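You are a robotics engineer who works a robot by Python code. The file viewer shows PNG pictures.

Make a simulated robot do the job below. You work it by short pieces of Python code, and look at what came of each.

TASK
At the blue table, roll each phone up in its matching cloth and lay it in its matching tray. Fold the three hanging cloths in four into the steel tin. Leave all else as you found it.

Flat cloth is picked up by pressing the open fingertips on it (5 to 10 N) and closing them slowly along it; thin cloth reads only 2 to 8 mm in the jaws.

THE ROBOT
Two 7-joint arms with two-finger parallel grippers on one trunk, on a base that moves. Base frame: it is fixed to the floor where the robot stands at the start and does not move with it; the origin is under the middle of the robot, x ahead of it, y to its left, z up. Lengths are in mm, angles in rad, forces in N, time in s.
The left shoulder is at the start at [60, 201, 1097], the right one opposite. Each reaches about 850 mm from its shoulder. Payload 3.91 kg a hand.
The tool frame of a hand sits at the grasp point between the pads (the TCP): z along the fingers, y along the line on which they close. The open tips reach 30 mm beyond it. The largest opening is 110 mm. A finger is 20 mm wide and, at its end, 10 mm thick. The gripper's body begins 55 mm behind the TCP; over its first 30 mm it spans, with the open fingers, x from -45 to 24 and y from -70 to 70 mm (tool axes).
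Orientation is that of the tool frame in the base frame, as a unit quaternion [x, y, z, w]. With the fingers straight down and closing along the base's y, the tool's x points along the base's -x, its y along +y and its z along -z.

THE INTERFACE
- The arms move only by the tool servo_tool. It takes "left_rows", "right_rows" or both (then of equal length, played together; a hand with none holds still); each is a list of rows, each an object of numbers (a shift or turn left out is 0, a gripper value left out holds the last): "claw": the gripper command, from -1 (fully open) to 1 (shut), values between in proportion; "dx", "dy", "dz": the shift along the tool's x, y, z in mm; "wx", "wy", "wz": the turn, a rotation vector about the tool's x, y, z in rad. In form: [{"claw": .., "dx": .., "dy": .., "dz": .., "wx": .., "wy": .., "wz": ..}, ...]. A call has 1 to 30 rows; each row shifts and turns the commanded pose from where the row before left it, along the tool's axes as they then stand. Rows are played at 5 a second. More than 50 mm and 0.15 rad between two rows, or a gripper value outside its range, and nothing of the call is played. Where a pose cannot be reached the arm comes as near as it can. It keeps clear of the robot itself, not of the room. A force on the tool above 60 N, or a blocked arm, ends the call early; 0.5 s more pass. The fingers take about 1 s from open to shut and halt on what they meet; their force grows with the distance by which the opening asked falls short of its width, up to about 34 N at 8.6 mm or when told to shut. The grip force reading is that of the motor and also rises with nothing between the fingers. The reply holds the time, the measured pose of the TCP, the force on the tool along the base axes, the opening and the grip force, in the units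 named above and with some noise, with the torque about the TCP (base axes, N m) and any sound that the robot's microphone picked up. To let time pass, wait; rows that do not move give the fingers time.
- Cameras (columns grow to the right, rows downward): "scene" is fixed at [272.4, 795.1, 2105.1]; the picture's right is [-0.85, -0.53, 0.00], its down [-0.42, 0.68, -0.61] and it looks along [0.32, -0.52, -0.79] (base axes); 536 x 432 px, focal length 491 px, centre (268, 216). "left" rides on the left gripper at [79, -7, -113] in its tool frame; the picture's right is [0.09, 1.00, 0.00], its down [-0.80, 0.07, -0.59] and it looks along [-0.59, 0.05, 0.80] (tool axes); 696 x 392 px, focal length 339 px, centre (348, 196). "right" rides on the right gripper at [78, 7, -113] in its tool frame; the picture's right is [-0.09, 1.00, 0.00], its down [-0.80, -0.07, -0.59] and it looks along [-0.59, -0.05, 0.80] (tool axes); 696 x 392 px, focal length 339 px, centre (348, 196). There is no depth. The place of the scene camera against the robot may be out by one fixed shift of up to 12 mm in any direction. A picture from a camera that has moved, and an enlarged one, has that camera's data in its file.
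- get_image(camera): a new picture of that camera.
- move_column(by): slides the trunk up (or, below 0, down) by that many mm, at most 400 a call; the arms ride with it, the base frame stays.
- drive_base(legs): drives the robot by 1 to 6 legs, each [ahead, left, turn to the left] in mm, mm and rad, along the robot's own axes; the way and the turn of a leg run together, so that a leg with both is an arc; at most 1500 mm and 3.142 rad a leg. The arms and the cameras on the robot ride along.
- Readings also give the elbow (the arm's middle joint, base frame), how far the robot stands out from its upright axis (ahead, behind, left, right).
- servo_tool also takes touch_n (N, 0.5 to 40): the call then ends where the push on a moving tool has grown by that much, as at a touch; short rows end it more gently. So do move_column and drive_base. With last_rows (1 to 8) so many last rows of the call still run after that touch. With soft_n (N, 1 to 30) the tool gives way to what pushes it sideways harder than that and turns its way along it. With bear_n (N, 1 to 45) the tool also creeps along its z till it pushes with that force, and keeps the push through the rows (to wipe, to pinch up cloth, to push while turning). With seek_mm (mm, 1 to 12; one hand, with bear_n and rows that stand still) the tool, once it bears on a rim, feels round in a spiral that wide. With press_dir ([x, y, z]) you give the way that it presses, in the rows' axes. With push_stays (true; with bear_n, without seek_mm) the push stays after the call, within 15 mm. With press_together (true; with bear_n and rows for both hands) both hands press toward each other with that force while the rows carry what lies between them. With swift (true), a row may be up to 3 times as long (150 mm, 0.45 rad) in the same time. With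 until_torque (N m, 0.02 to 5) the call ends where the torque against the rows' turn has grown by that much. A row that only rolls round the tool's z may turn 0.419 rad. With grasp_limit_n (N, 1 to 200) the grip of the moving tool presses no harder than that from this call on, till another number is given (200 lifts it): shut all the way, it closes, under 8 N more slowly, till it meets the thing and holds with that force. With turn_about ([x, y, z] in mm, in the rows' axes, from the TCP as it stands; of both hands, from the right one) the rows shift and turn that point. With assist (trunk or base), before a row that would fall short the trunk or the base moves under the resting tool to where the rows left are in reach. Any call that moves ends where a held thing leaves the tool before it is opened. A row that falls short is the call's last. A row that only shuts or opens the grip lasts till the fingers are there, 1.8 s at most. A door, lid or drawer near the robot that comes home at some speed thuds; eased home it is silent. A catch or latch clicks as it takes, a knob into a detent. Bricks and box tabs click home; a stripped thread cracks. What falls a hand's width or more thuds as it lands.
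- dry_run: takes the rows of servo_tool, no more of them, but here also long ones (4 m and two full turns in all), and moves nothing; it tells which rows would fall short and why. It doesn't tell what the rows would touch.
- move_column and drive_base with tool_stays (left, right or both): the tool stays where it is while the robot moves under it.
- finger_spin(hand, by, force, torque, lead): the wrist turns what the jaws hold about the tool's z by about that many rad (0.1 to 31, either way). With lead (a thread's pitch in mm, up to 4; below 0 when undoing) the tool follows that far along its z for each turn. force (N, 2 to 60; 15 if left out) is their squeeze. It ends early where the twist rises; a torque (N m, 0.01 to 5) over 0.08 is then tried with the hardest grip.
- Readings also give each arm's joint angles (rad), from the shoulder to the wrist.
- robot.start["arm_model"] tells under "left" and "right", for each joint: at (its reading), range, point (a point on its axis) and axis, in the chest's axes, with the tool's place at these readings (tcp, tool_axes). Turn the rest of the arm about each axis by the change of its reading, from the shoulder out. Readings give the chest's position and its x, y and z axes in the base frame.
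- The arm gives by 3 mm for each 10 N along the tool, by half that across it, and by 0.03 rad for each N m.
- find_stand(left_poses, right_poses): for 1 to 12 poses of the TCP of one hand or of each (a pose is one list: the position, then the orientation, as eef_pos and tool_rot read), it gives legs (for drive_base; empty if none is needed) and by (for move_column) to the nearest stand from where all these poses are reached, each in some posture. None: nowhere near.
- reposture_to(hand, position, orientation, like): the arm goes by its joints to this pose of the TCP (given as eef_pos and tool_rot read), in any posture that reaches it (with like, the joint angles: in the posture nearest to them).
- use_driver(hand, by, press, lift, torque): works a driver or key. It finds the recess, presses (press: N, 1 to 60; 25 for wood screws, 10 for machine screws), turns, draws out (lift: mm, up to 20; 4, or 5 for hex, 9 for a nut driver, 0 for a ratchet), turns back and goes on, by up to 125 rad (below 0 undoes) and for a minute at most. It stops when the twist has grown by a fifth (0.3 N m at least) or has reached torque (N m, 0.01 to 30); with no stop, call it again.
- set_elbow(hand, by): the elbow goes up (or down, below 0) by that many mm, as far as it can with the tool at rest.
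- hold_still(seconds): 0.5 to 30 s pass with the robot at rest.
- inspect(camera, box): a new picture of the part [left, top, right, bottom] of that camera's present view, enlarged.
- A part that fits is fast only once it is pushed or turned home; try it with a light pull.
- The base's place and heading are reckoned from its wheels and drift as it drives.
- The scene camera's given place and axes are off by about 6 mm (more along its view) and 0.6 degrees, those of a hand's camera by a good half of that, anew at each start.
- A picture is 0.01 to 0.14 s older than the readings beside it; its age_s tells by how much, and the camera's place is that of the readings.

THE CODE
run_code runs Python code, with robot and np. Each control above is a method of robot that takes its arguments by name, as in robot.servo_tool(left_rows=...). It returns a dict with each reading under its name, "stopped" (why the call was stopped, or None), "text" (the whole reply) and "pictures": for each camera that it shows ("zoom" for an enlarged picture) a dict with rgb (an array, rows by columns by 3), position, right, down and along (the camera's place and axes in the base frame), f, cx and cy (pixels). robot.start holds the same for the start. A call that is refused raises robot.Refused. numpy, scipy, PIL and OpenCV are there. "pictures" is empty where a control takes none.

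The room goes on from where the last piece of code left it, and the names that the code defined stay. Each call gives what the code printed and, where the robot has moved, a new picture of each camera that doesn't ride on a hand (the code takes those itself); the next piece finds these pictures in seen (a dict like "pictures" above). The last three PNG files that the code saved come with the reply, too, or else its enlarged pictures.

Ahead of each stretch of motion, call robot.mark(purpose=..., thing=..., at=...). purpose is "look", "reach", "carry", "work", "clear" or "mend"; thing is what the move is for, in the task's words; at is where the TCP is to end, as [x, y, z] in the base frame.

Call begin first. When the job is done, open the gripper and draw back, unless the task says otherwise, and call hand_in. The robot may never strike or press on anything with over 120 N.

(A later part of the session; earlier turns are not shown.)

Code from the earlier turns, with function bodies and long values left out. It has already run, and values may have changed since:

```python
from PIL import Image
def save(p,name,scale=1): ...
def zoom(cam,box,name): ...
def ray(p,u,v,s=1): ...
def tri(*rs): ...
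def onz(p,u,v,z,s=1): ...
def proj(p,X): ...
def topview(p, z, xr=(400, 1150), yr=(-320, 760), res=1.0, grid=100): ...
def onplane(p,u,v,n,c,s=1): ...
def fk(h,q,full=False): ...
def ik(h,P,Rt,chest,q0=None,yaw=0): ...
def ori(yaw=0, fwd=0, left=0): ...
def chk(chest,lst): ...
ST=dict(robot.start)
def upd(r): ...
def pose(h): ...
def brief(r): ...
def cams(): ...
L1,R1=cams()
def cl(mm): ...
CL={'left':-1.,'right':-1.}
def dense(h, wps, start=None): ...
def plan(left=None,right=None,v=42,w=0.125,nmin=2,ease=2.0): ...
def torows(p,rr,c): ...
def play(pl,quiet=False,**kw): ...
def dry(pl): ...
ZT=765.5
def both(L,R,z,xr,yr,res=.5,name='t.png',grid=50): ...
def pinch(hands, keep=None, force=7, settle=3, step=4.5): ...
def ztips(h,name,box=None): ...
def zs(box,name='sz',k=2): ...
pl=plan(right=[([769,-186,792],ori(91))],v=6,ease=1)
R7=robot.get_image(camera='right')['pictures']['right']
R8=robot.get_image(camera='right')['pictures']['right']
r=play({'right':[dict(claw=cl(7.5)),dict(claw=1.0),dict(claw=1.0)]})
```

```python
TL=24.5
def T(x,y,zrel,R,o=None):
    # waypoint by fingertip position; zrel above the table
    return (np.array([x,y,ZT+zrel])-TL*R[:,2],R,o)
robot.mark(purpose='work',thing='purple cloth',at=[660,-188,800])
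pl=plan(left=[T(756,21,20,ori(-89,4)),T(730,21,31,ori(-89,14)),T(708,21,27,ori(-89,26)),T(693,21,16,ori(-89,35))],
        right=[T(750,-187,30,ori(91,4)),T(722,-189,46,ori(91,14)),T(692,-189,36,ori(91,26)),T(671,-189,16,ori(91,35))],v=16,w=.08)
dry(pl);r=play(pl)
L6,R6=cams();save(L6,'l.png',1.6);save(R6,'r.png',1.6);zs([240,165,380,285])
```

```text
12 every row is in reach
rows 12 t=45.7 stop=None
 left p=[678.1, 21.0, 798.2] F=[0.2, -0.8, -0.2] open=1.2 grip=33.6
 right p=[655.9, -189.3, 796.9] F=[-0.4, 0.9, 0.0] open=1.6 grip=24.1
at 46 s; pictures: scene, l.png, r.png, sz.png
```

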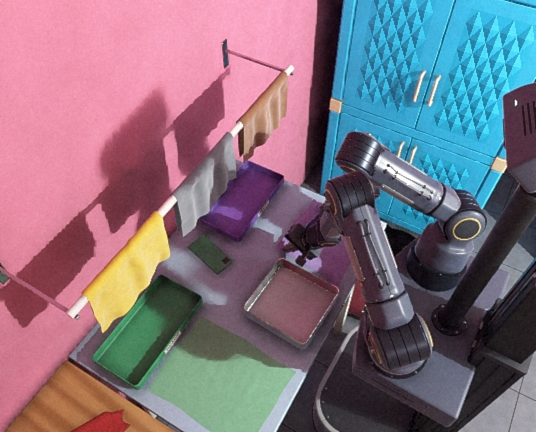

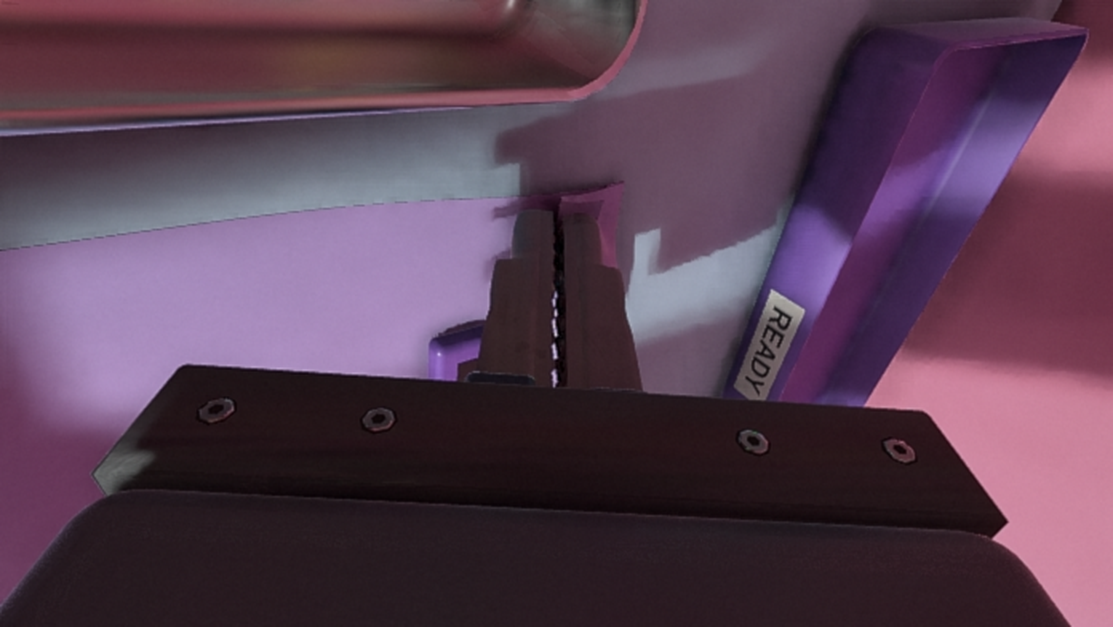

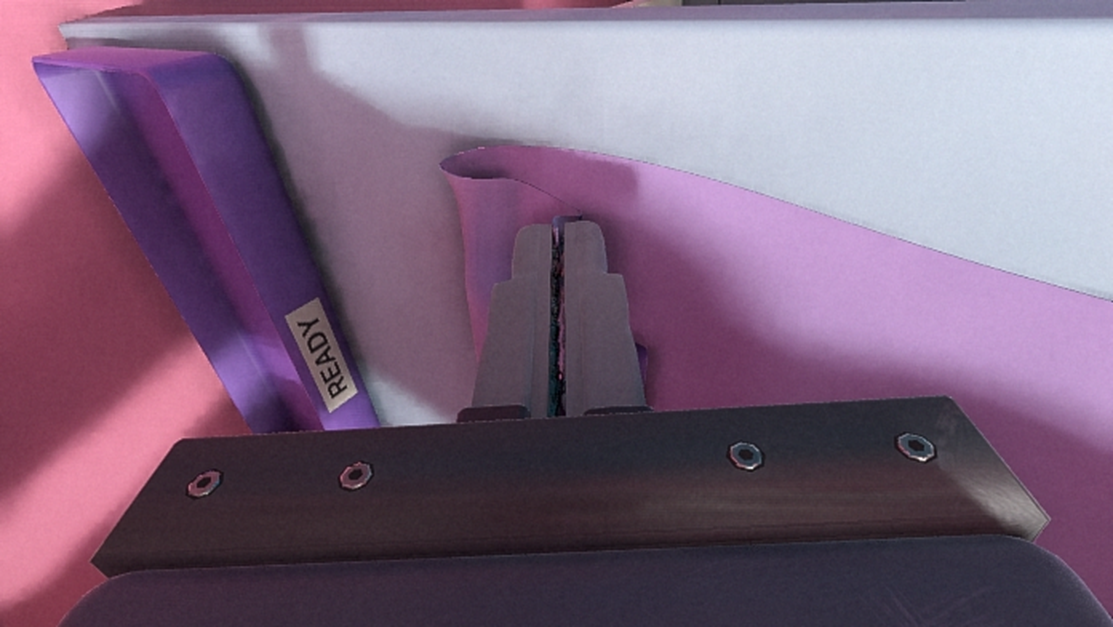

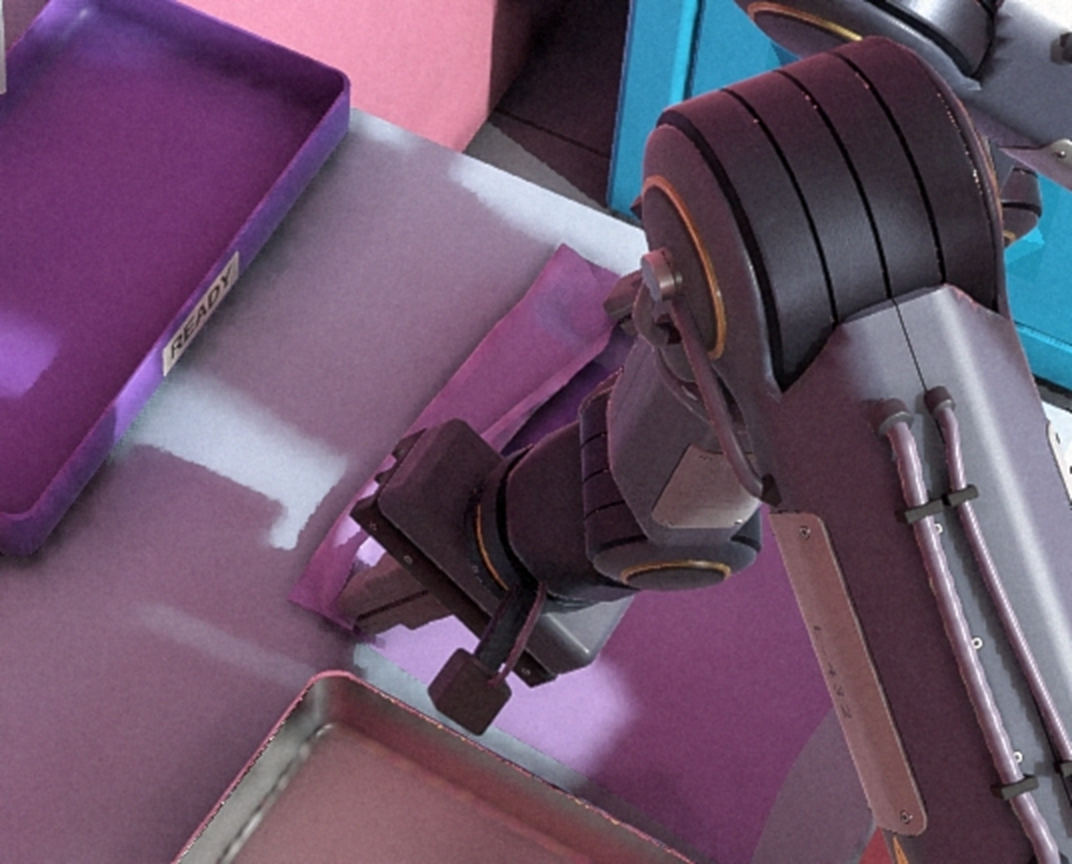

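```python
robot.mark(purpose='clear',thing='purple cloth',at=[640,-188,815])
pl=plan(left=[T(691,21,14,ori(-89,35),12),T(675,21,15,ori(-89,35),12),T(650,21,17,ori(-89,33),12)],
        right=[T(669,-189,14,ori(91,35),12),T(657,-189,16,ori(91,35),12),T(637,-189,20,ori(91,33),12)],v=[2,12,20],w=.08,ease=1)
r=play(pl)
robot.mark(purpose='reach',thing='purple cloth',at=[498,-188,792])
pl=plan(left=[T(580,19,32,ori(-89,18),24),T(497,17,16,ori(-89),36)],
        right=[T(575,-189,32,ori(91,18),24),T(500,-189,16,ori(91),36)],v=35,w=.1)
dry(pl);r=play(pl)
L6,R6=cams();both(L6,R6,ZT+1,(430,740),(-260,90));zs([240,165,380,285]);save(L6,'l.png',1.6)
```

```text
rows 5 t=47.2 stop=None
 left p=[636.1, 21.9, 803.5] F=[-0.1, 0.3, -0.5] open=11.2 grip=0.0
 right p=[622.7, -188.9, 806.1] F=[-1.1, -0.1, -0.2] open=11.6 grip=0.0
8 every row is in reach
rows 8 t=50.0 stop=None
 left p=[497.8, 17.3, 805.0] F=[0.2, 0.3, -0.1] open=35.2 grip=0.0
 right p=[500.3, -189.4, 806.0] F=[-0.1, 0.1, 0.0] open=35.6 grip=0.1
at 50 s; pictures: scene, t.png, sz.png, l.png
```

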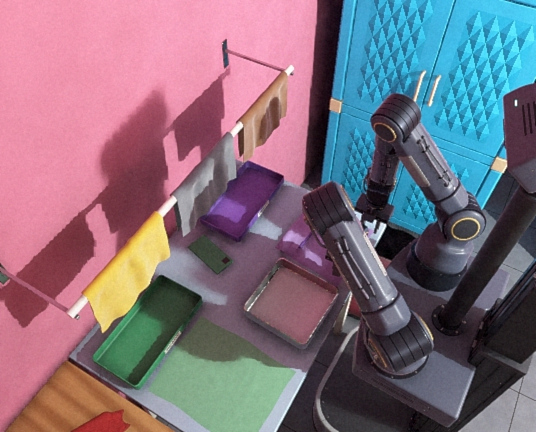

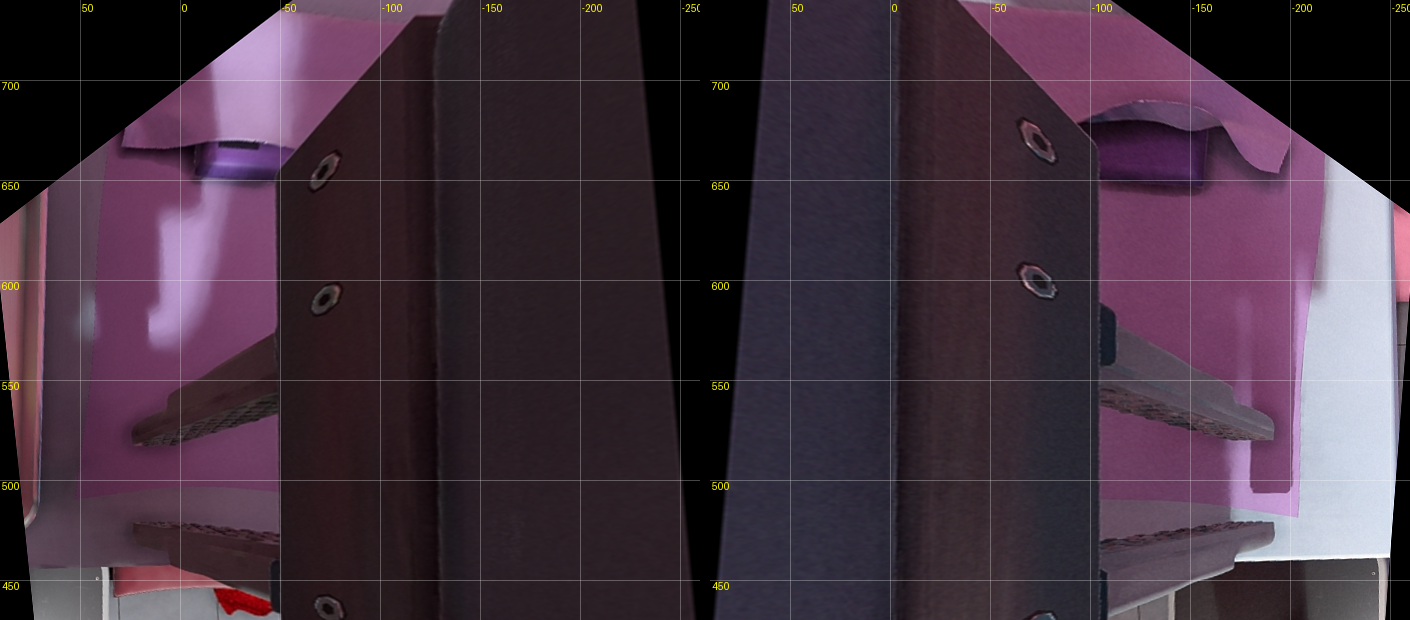

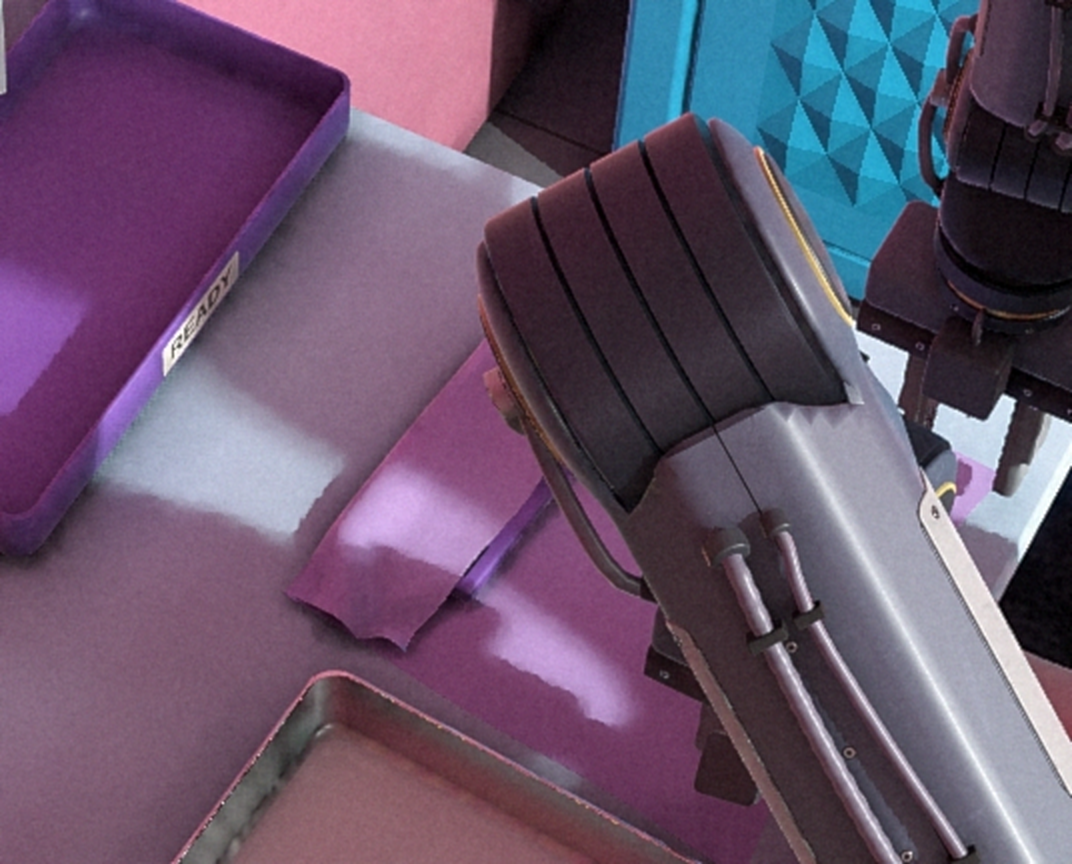

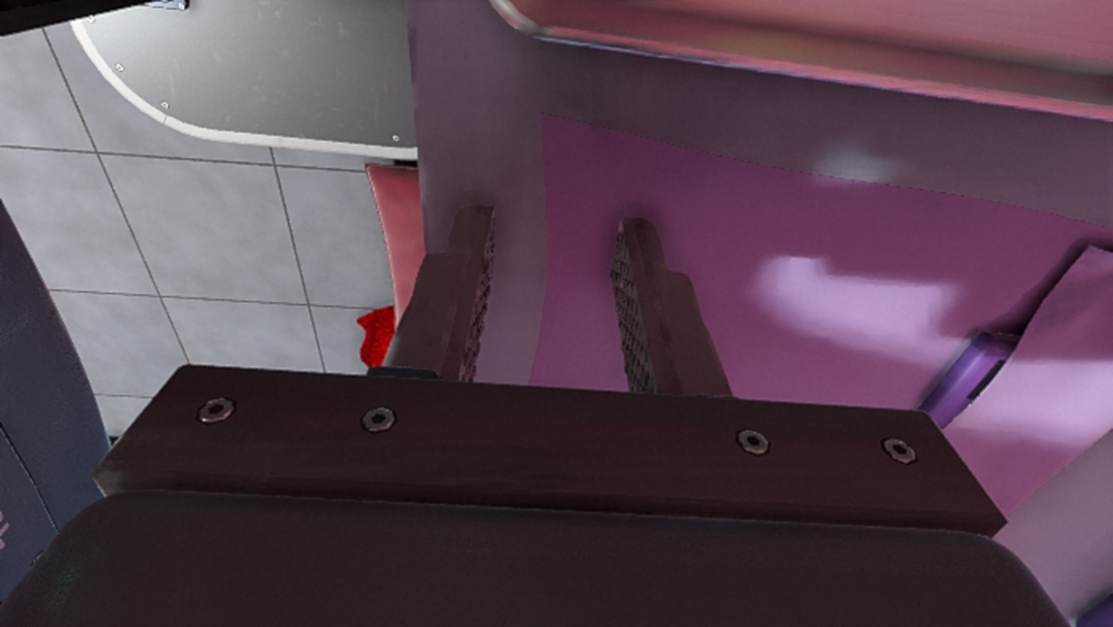

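```python
def pinch(hands,keep=None,force=9,settle=3,step=3.5,last=9):
    rows={}
    o={h:ST[h+'_opening'] for h in hands}
    n=int(np.ceil((max(o.values())-last)/step))
    for h in hands:
        p,R=pose(h);k=np.zeros(3) if keep is None else R.T@np.array(keep[h] if isinstance(keep,dict) else keep,float)
        rr=[dict(claw=CL[h]) for _ in range(settle)]
        ops=list(np.linspace(o[h],last,n+1)[1:])+[0,0,0]
        act=np.r_[o[h],o[h],np.maximum(ops[:-1],2)]   # fingers lag by a row
        for i,op in enumerate(ops):
            d=k*(act[i]-act[i+1])/2
            if not np.any(d) and op>0: d=np.array([0.01*(-1)**i,0,0])
            rr.append(dict(claw=cl(op),dx=float(d[0]),dy=float(d[1])))
        rows[h]=rr
    return play(rows,bear_n=force)
pl=plan(left=[([507,27,792],ori(-91))],right=[([498.5,-180,792],ori(89))],v=10,ease=1);play(pl)
r=pinch(['left','right'],keep=[1,0,0])
ztips('left','lz');ztips('right','rz')
L6,R6=cams()
im=Image.new('RGB',(1400,392));im.paste(Image.fromarray(L6['rgb']),(0,0));im.paste(Image.fromarray(R6['rgb']),(704,0));im.save('lr.png')
```

```text
rows 3 t=51.1 stop=None
 left p=[506.6, 26.2, 791.8] F=[-0.3, 0.1, 0.2] open=35.2 grip=0.1
 right p=[498.6, -179.8, 791.8] F=[-0.1, 0.0, -0.2] open=35.6 grip=0.0
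rows 14 t=54.2 stop=None
 left p=[523.0, 25.7, 791.4] F=[-2.5, -0.5, 11.5] open=2.0 grip=15.9
 right p=[515.0, -180.2, 791.0] F=[-0.9, 0.5, 4.3] open=1.8 grip=21.7
at 54 s; pictures: scene, lz.png, rz.png, lr.png
```

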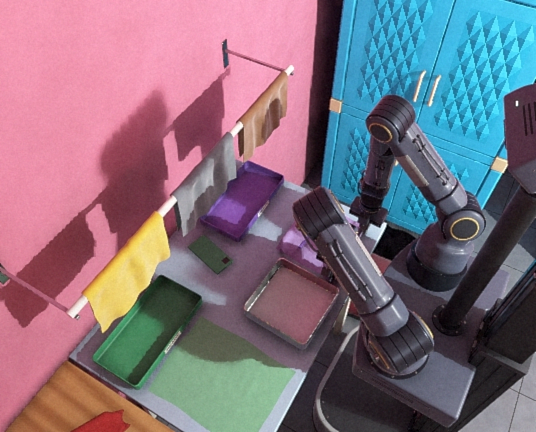

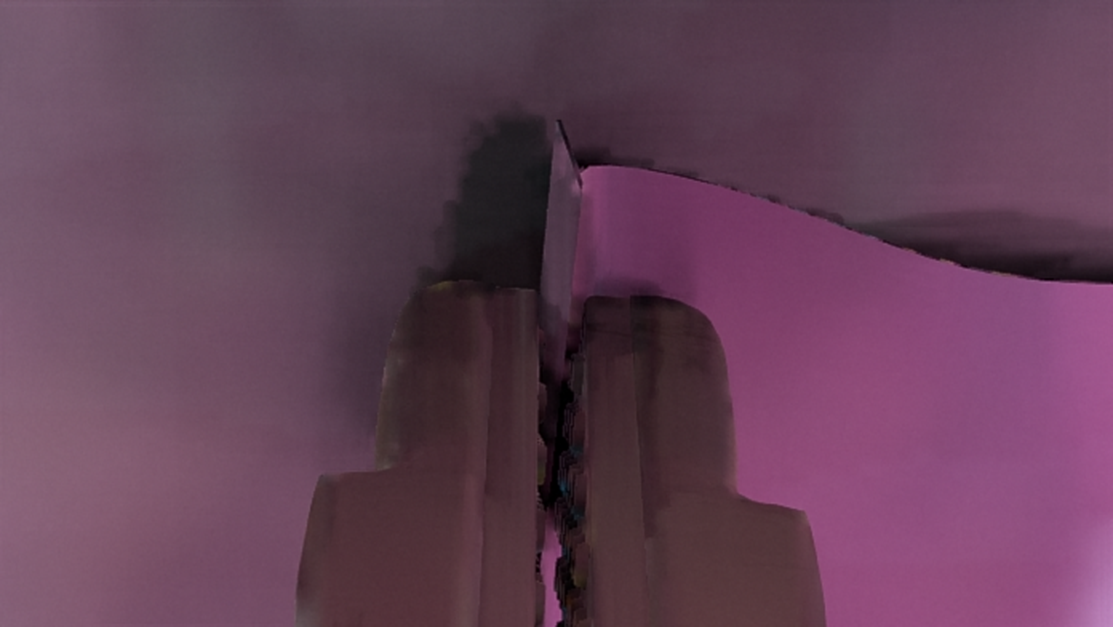

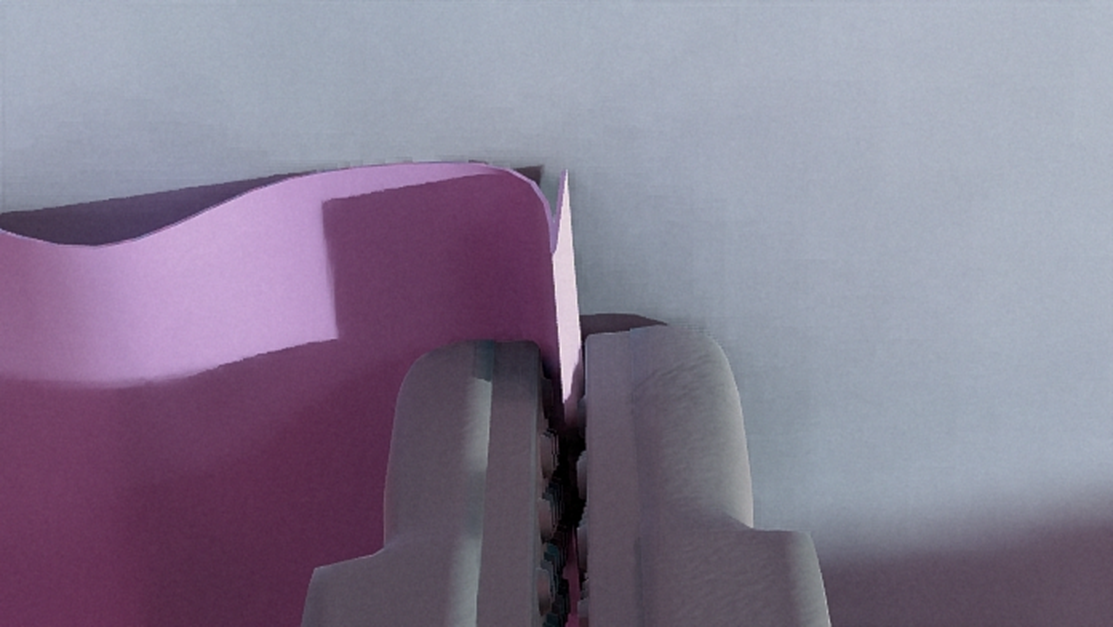

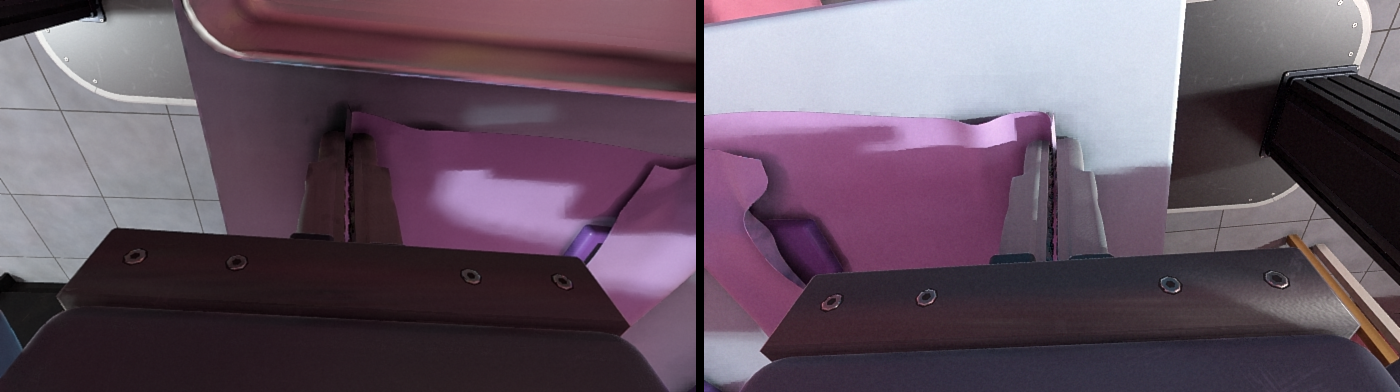

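```python
OFF={'left':np.zeros(3),'right':np.zeros(3)}
def dense(h,wps,start=None):
    p,R=pose(h);p=p+OFF[h]
    Ps=[p];Rs=[R];Cs=[CL[h]]
    for w in wps:
        w=tuple(w)+(None,)*(3-len(w))
        Ps.append(Ps[-1] if w[0] is None else np.array(w[0],float));Rs.append(Rs[-1] if w[1] is None else w[1]);Cs.append(Cs[-1] if w[2] is None else cl(w[2]))
    return np.array(Ps),Rs,np.array(Cs)
_play=play
def play(pl,quiet=False,**kw):
    r=_play(pl,quiet,**kw)
    for h in pl: OFF[h]=pose(h)[1][:,2]*kw['bear_n']*0.45 if 'bear_n' in kw else np.zeros(3)
    return r
OFF['left']=np.array([0,0,-4.]);OFF['right']=np.array([0,0,-4.])
robot.mark(purpose='work',thing='purple cloth',at=[778,-185,803])
arc=[(545,50,4),(590,97,6),(652,118,3),(715,95,-3),(755,52,-10),(774,14,-15)]
pl=plan(left=[T(x+2,26-i*.6,z,ori(-91,t)) for i,(x,z,t) in enumerate(arc)],right=[T(x-1,-180-i*.9,z,ori(89,t)) for i,(x,z,t) in enumerate(arc)],v=24,w=.08)
dry(pl);r=play(pl)
def look(box=None,tv=None):
    L,R=cams()
    im=Image.new('RGB',(1400,392));im.paste(Image.fromarray(L['rgb']),(0,0));im.paste(Image.fromarray(R['rgb']),(704,0));im.save('lr.png')
    if tv: both(L,R,*tv)
    if box: zs(box)
    return L,R
L6,R6=look([240,165,380,285],(ZT+8,(610,860),(-260,90)))
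```

```text
18 every row is in reach
rows 18 t=58.3 stop=None
 left p=[783.3, 23.7, 803.1] F=[-0.2, -1.4, 0.7] open=1.8 grip=15.9
 right p=[780.2, -184.0, 804.6] F=[0.2, 1.7, 0.1] open=1.8 grip=22.0
at 58 s; pictures: scene, lr.png, t.png, sz.png
```

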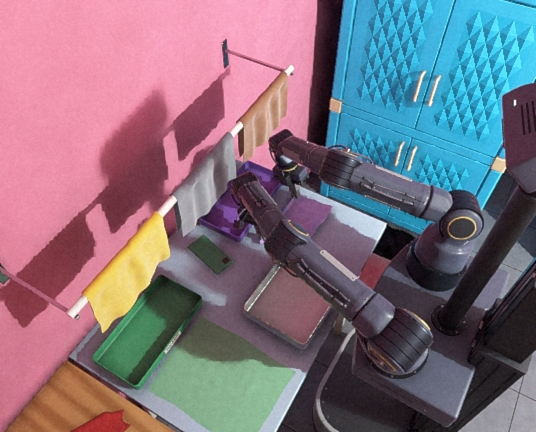

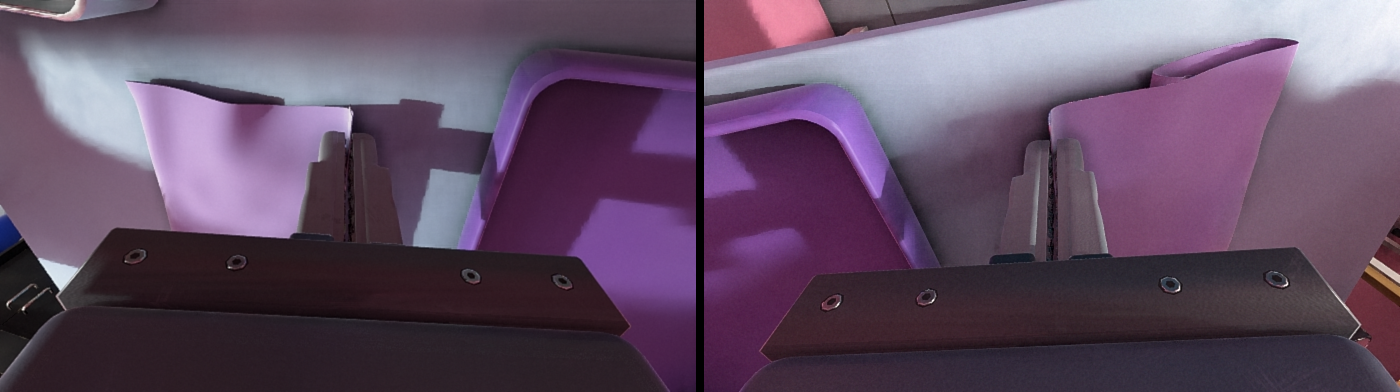

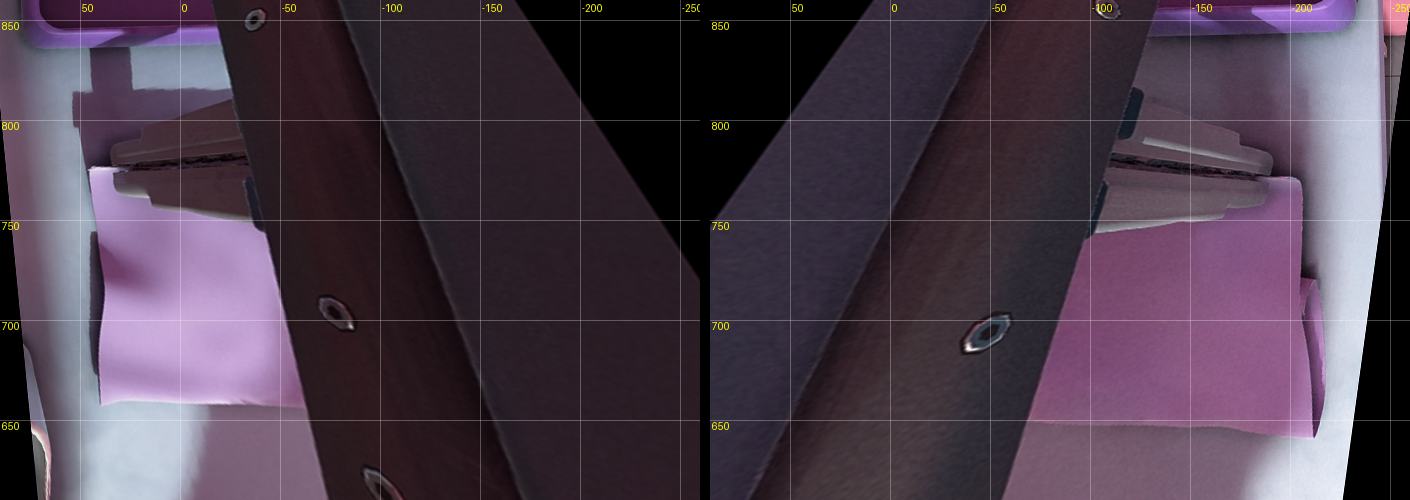

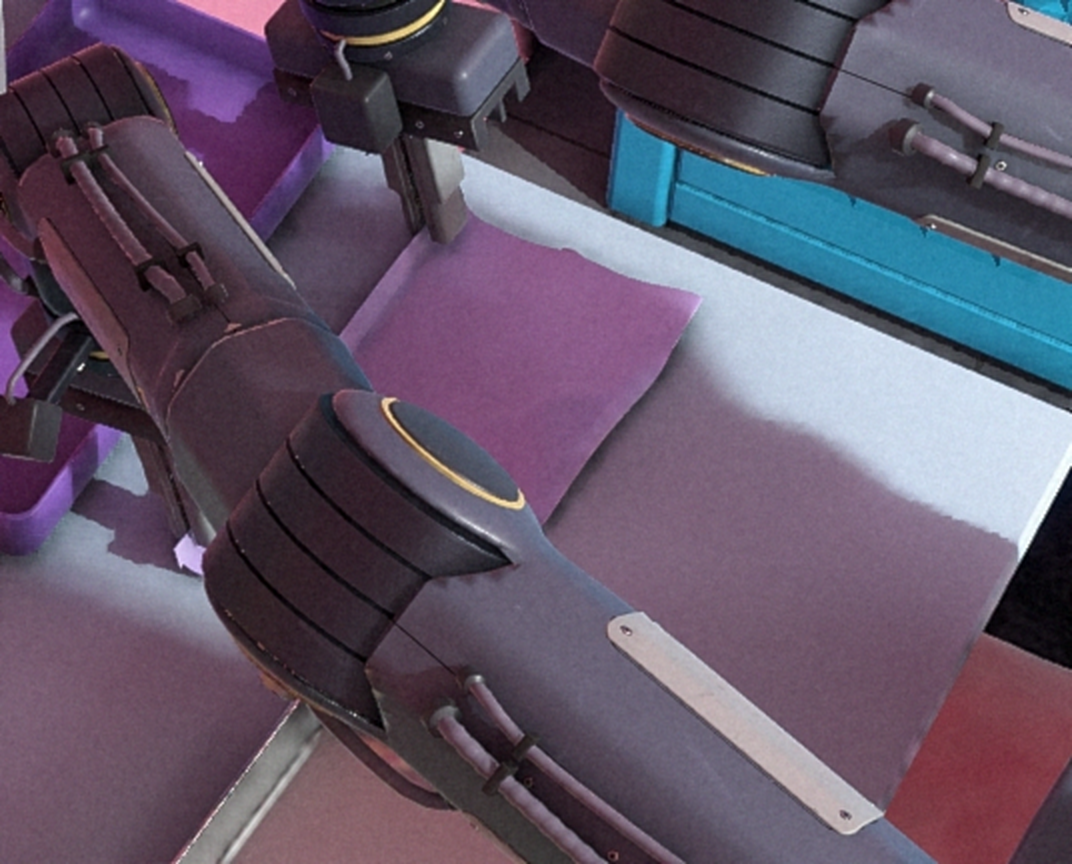

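```python
robot.mark(purpose='clear',thing='purple cloth',at=[800,-184,812])
pl=plan(left=[T(777,24,13,ori(-91,-15),12),T(792,24,14,ori(-91,-12),12),T(802,26,22,ori(-91,-8),12)],
        right=[T(774,-184,13,ori(89,-15),12),T(789,-184,14,ori(89,-12),12),T(799,-184,22,ori(89,-8),12)],v=[2,12,15],w=.08,ease=1)
play(pl)
robot.mark(purpose='reach',thing='purple phone in its cloth',at=[689,-84,792])
pl=plan(left=[T(792,50,48,ori(-85,0),30),T(775,110,58,ori(-65,5),60),T(770,160,58,ori(-45,8),84)],
        right=[T(785,-172,46,ori(89,-3),30),T(725,-115,52,ori(87,0),80),T(689,-84,32,ori(86.5,0),94)],v=30,w=.11)
dry(pl);play(pl)
L6,R6=look([240,165,380,285],(ZT+8,(610,860),(-260,90)))
```

```text
rows 5 t=60.4 stop=None
 left p=[804.8, 25.6, 812.3] F=[-0.3, 0.2, 0.2] open=12.0 grip=0.1
 right p=[802.6, -185.3, 811.5] F=[0.2, -0.1, 0.0] open=12.0 grip=0.1
11 every row is in reach
rows 11 t=63.7 stop=None
 left p=[766.1, 160.1, 847.4] F=[-0.3, 0.0, -0.1] open=82.4 grip=0.0
 right p=[689.1, -83.6, 822.6] F=[0.2, 0.2, -0.1] open=93.6 grip=0.1
at 64 s; pictures: scene, lr.png, t.png, sz.png
```

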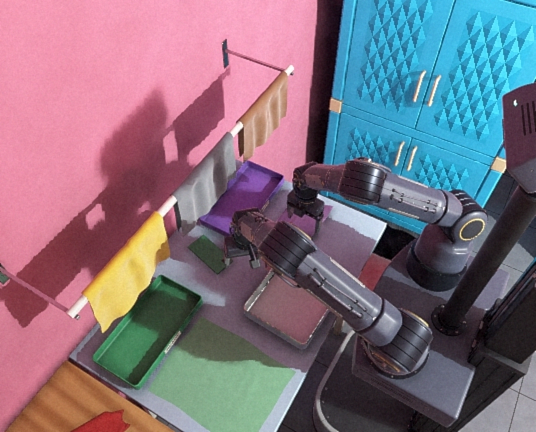

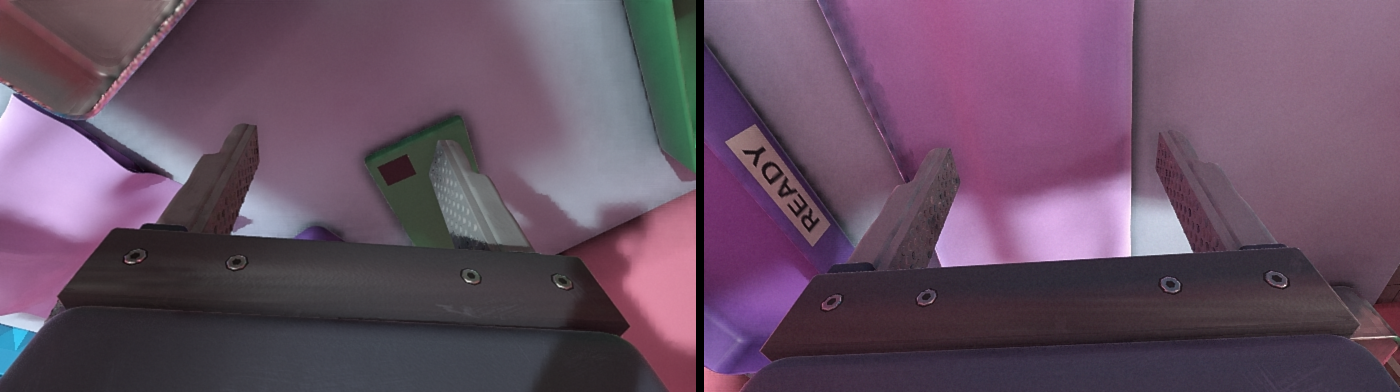

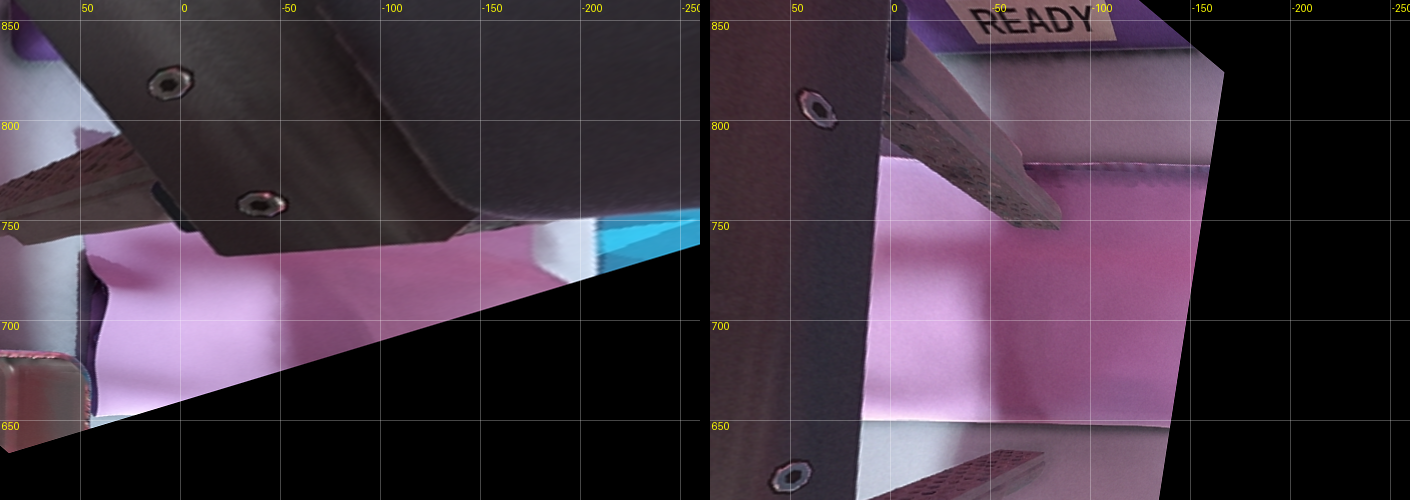

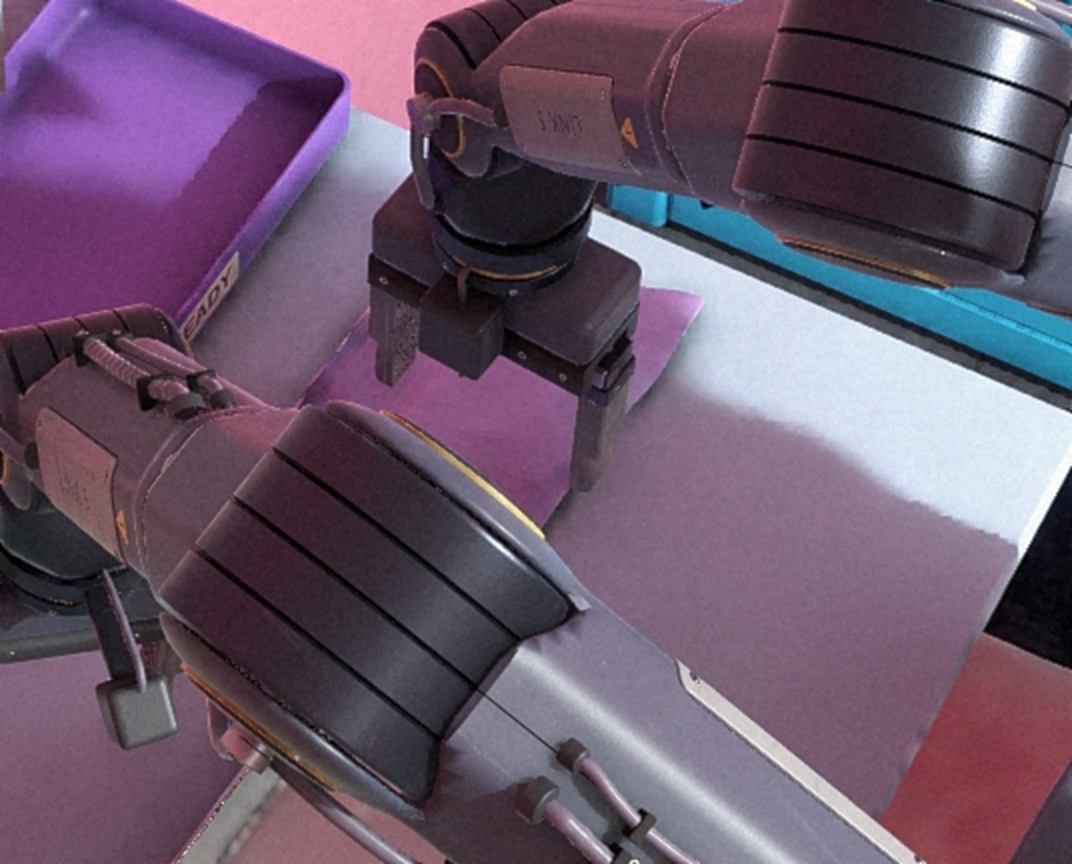

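```python
ztips('right','rz',[60,0,340,220]);ztips('left','lz',[0,80,300,250]);zs([275,195,325,245])
```

```text
at 64 s; pictures: rz.png, lz.png, sz.png
```

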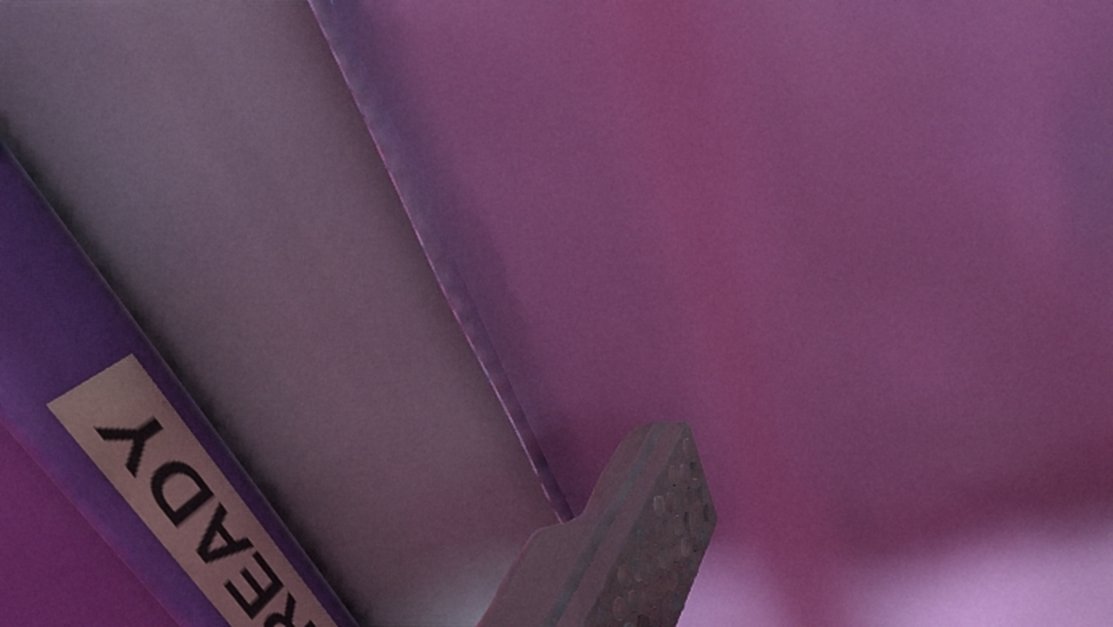

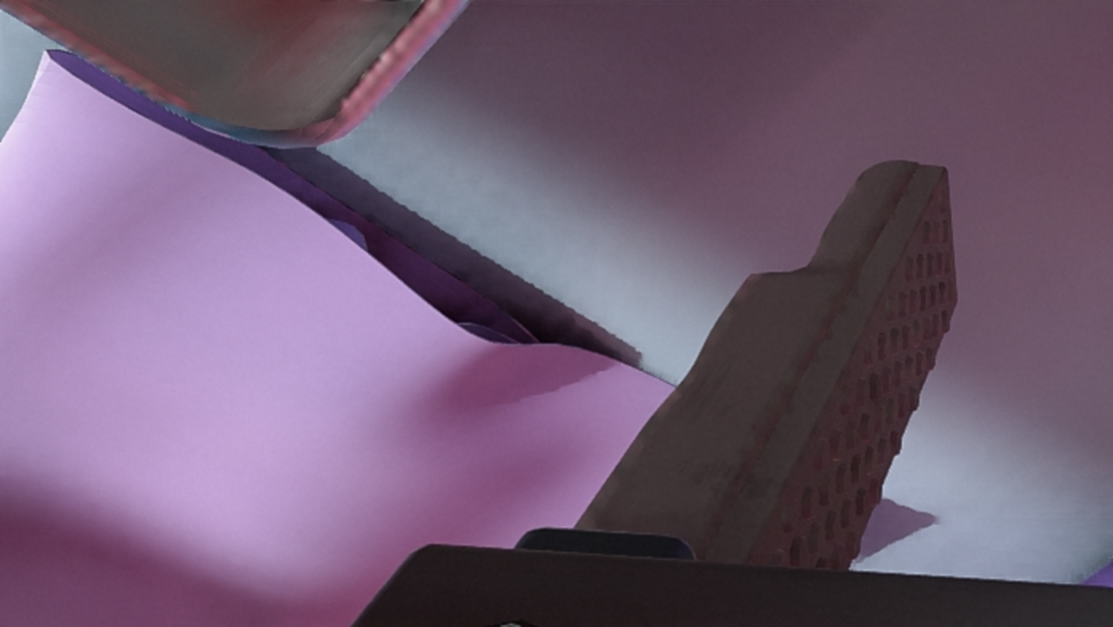

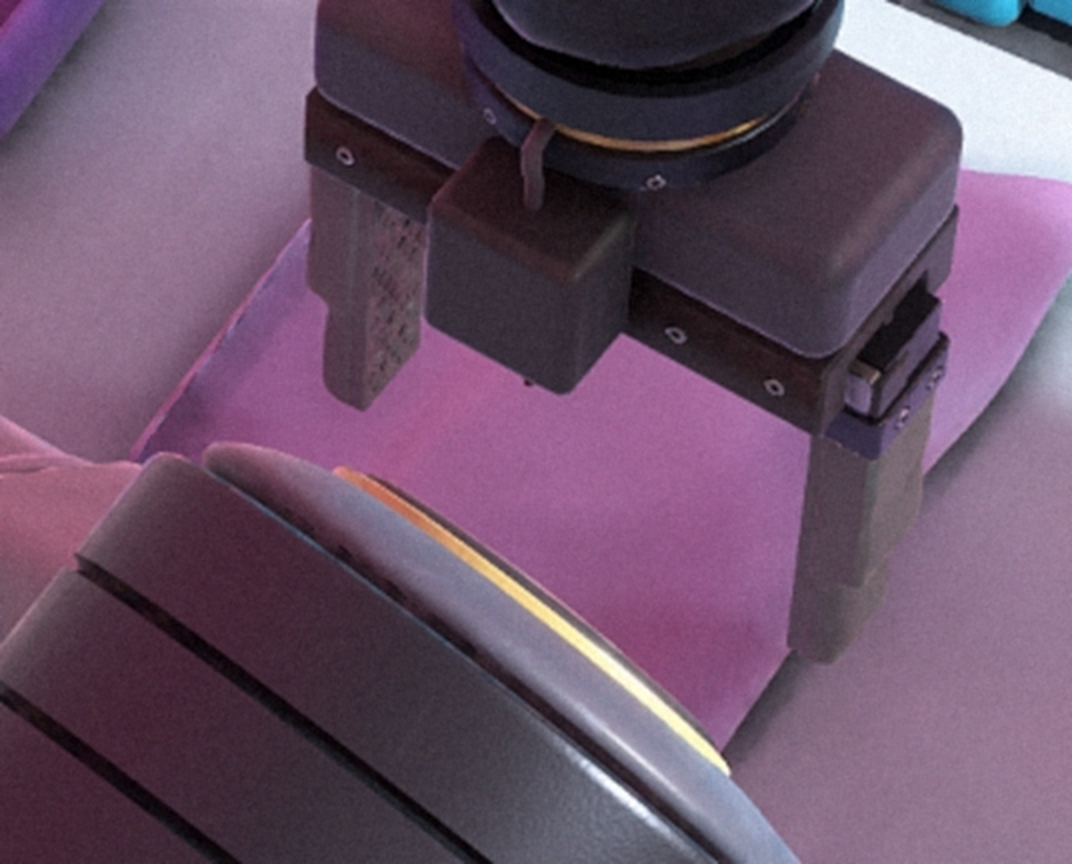

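```python
a=topview(R1,805,(780,1040),(-280,130),.5,50);b=topview(L1,805,(780,1040),(270,680),.5,50)
im=Image.new('RGB',(a.width*2,a.height));im.paste(b,(0,0));im.paste(a,(a.width,0));im.save('t.png')
play(plan(right=[([687,-84,798],ori(88))],v=12,ease=1))
r=play({'right':[dict(dz=2),dict(dz=2),dict(dz=1.3)]},touch_n=4)
r=play({'right':[dict(claw=1.0)]},grasp_limit_n=25)
L6,R6=look()
```

```text
rows 4 t=64.7 stop=None
 left p=[766.2, 159.9, 847.6] F=[-0.3, 0.2, 0.0] open=82.4 grip=0.0
 right p=[687.1, -84.4, 798.2] F=[0.1, 0.1, 0.0] open=93.6 grip=0.1
rows 3 t=65.6 stop=None
 left p=[766.2, 160.0, 847.6] F=[-0.3, 0.2, -0.2] open=82.4 grip=0.1
 right p=[686.9, -83.9, 793.0] F=[0.1, 0.0, 0.4] open=93.6 grip=0.0
rows 1 t=67.7 stop=None
 left p=[766.2, 159.9, 847.6] F=[-0.2, 0.2, 0.0] open=82.4 grip=0.1
 right p=[687.2, -84.1, 793.9] F=[0.3, -0.2, 1.9] open=72.4 grip=19.8
at 68 s; pictures: scene, t.png, lr.png
```

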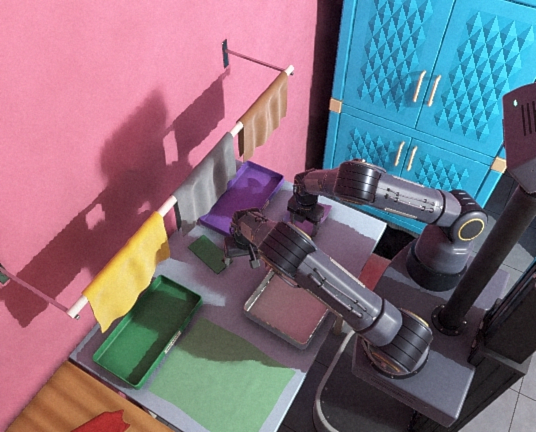

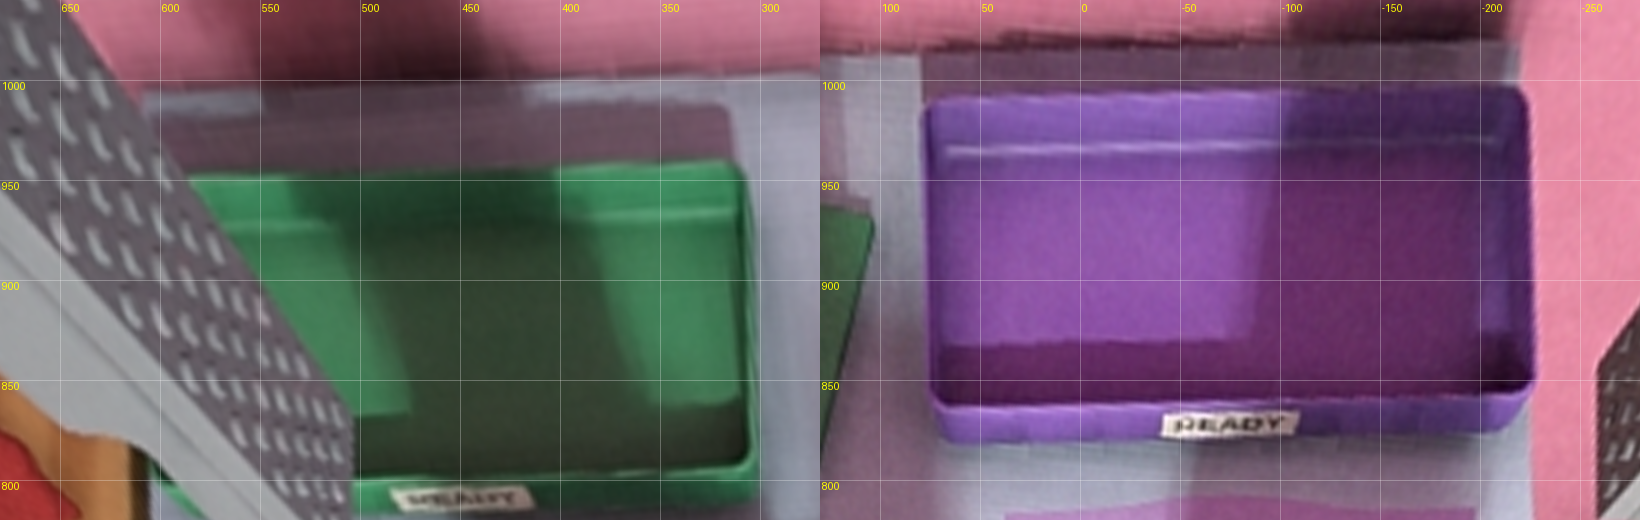

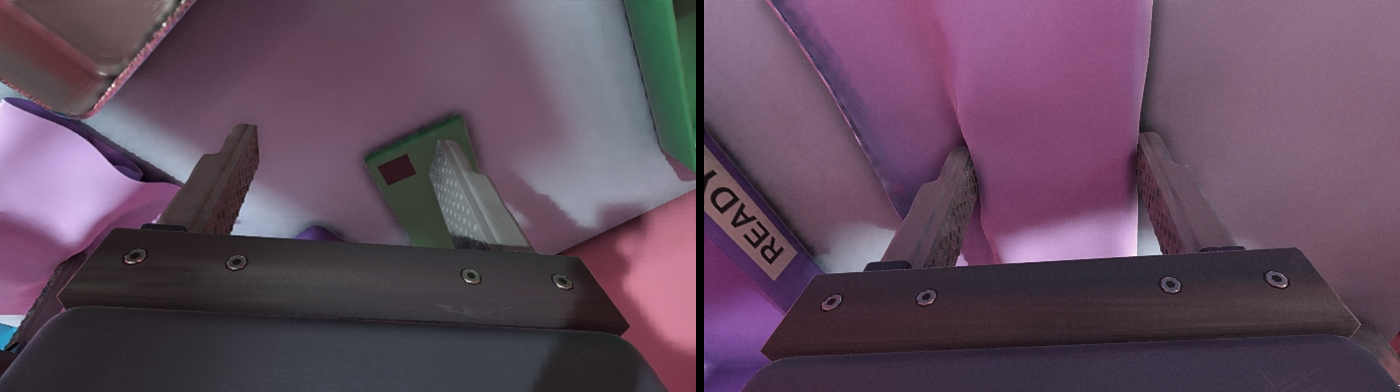

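```python
robot.mark(purpose='carry',thing='purple phone in its cloth',at=[920,-77,795])
pl=plan(right=[T(690,-84,45,ori(88.5)),T(705,-82,84,ori(90))],v=22,ease=1.5)
r=play(pl)
L6,R6=look([255,165,365,265]);ztips('left','lz',[0,30,300,250])
```

```text
rows 6 t=69.5 stop=None
 left p=[766.3, 159.9, 847.6] F=[-0.5, -0.1, 0.0] open=82.4 grip=0.1
 right p=[705.5, -81.9, 873.0] F=[-0.1, 0.2, -2.1] open=72.2 grip=19.6
at 70 s; pictures: scene, lr.png, sz.png, lz.png
```

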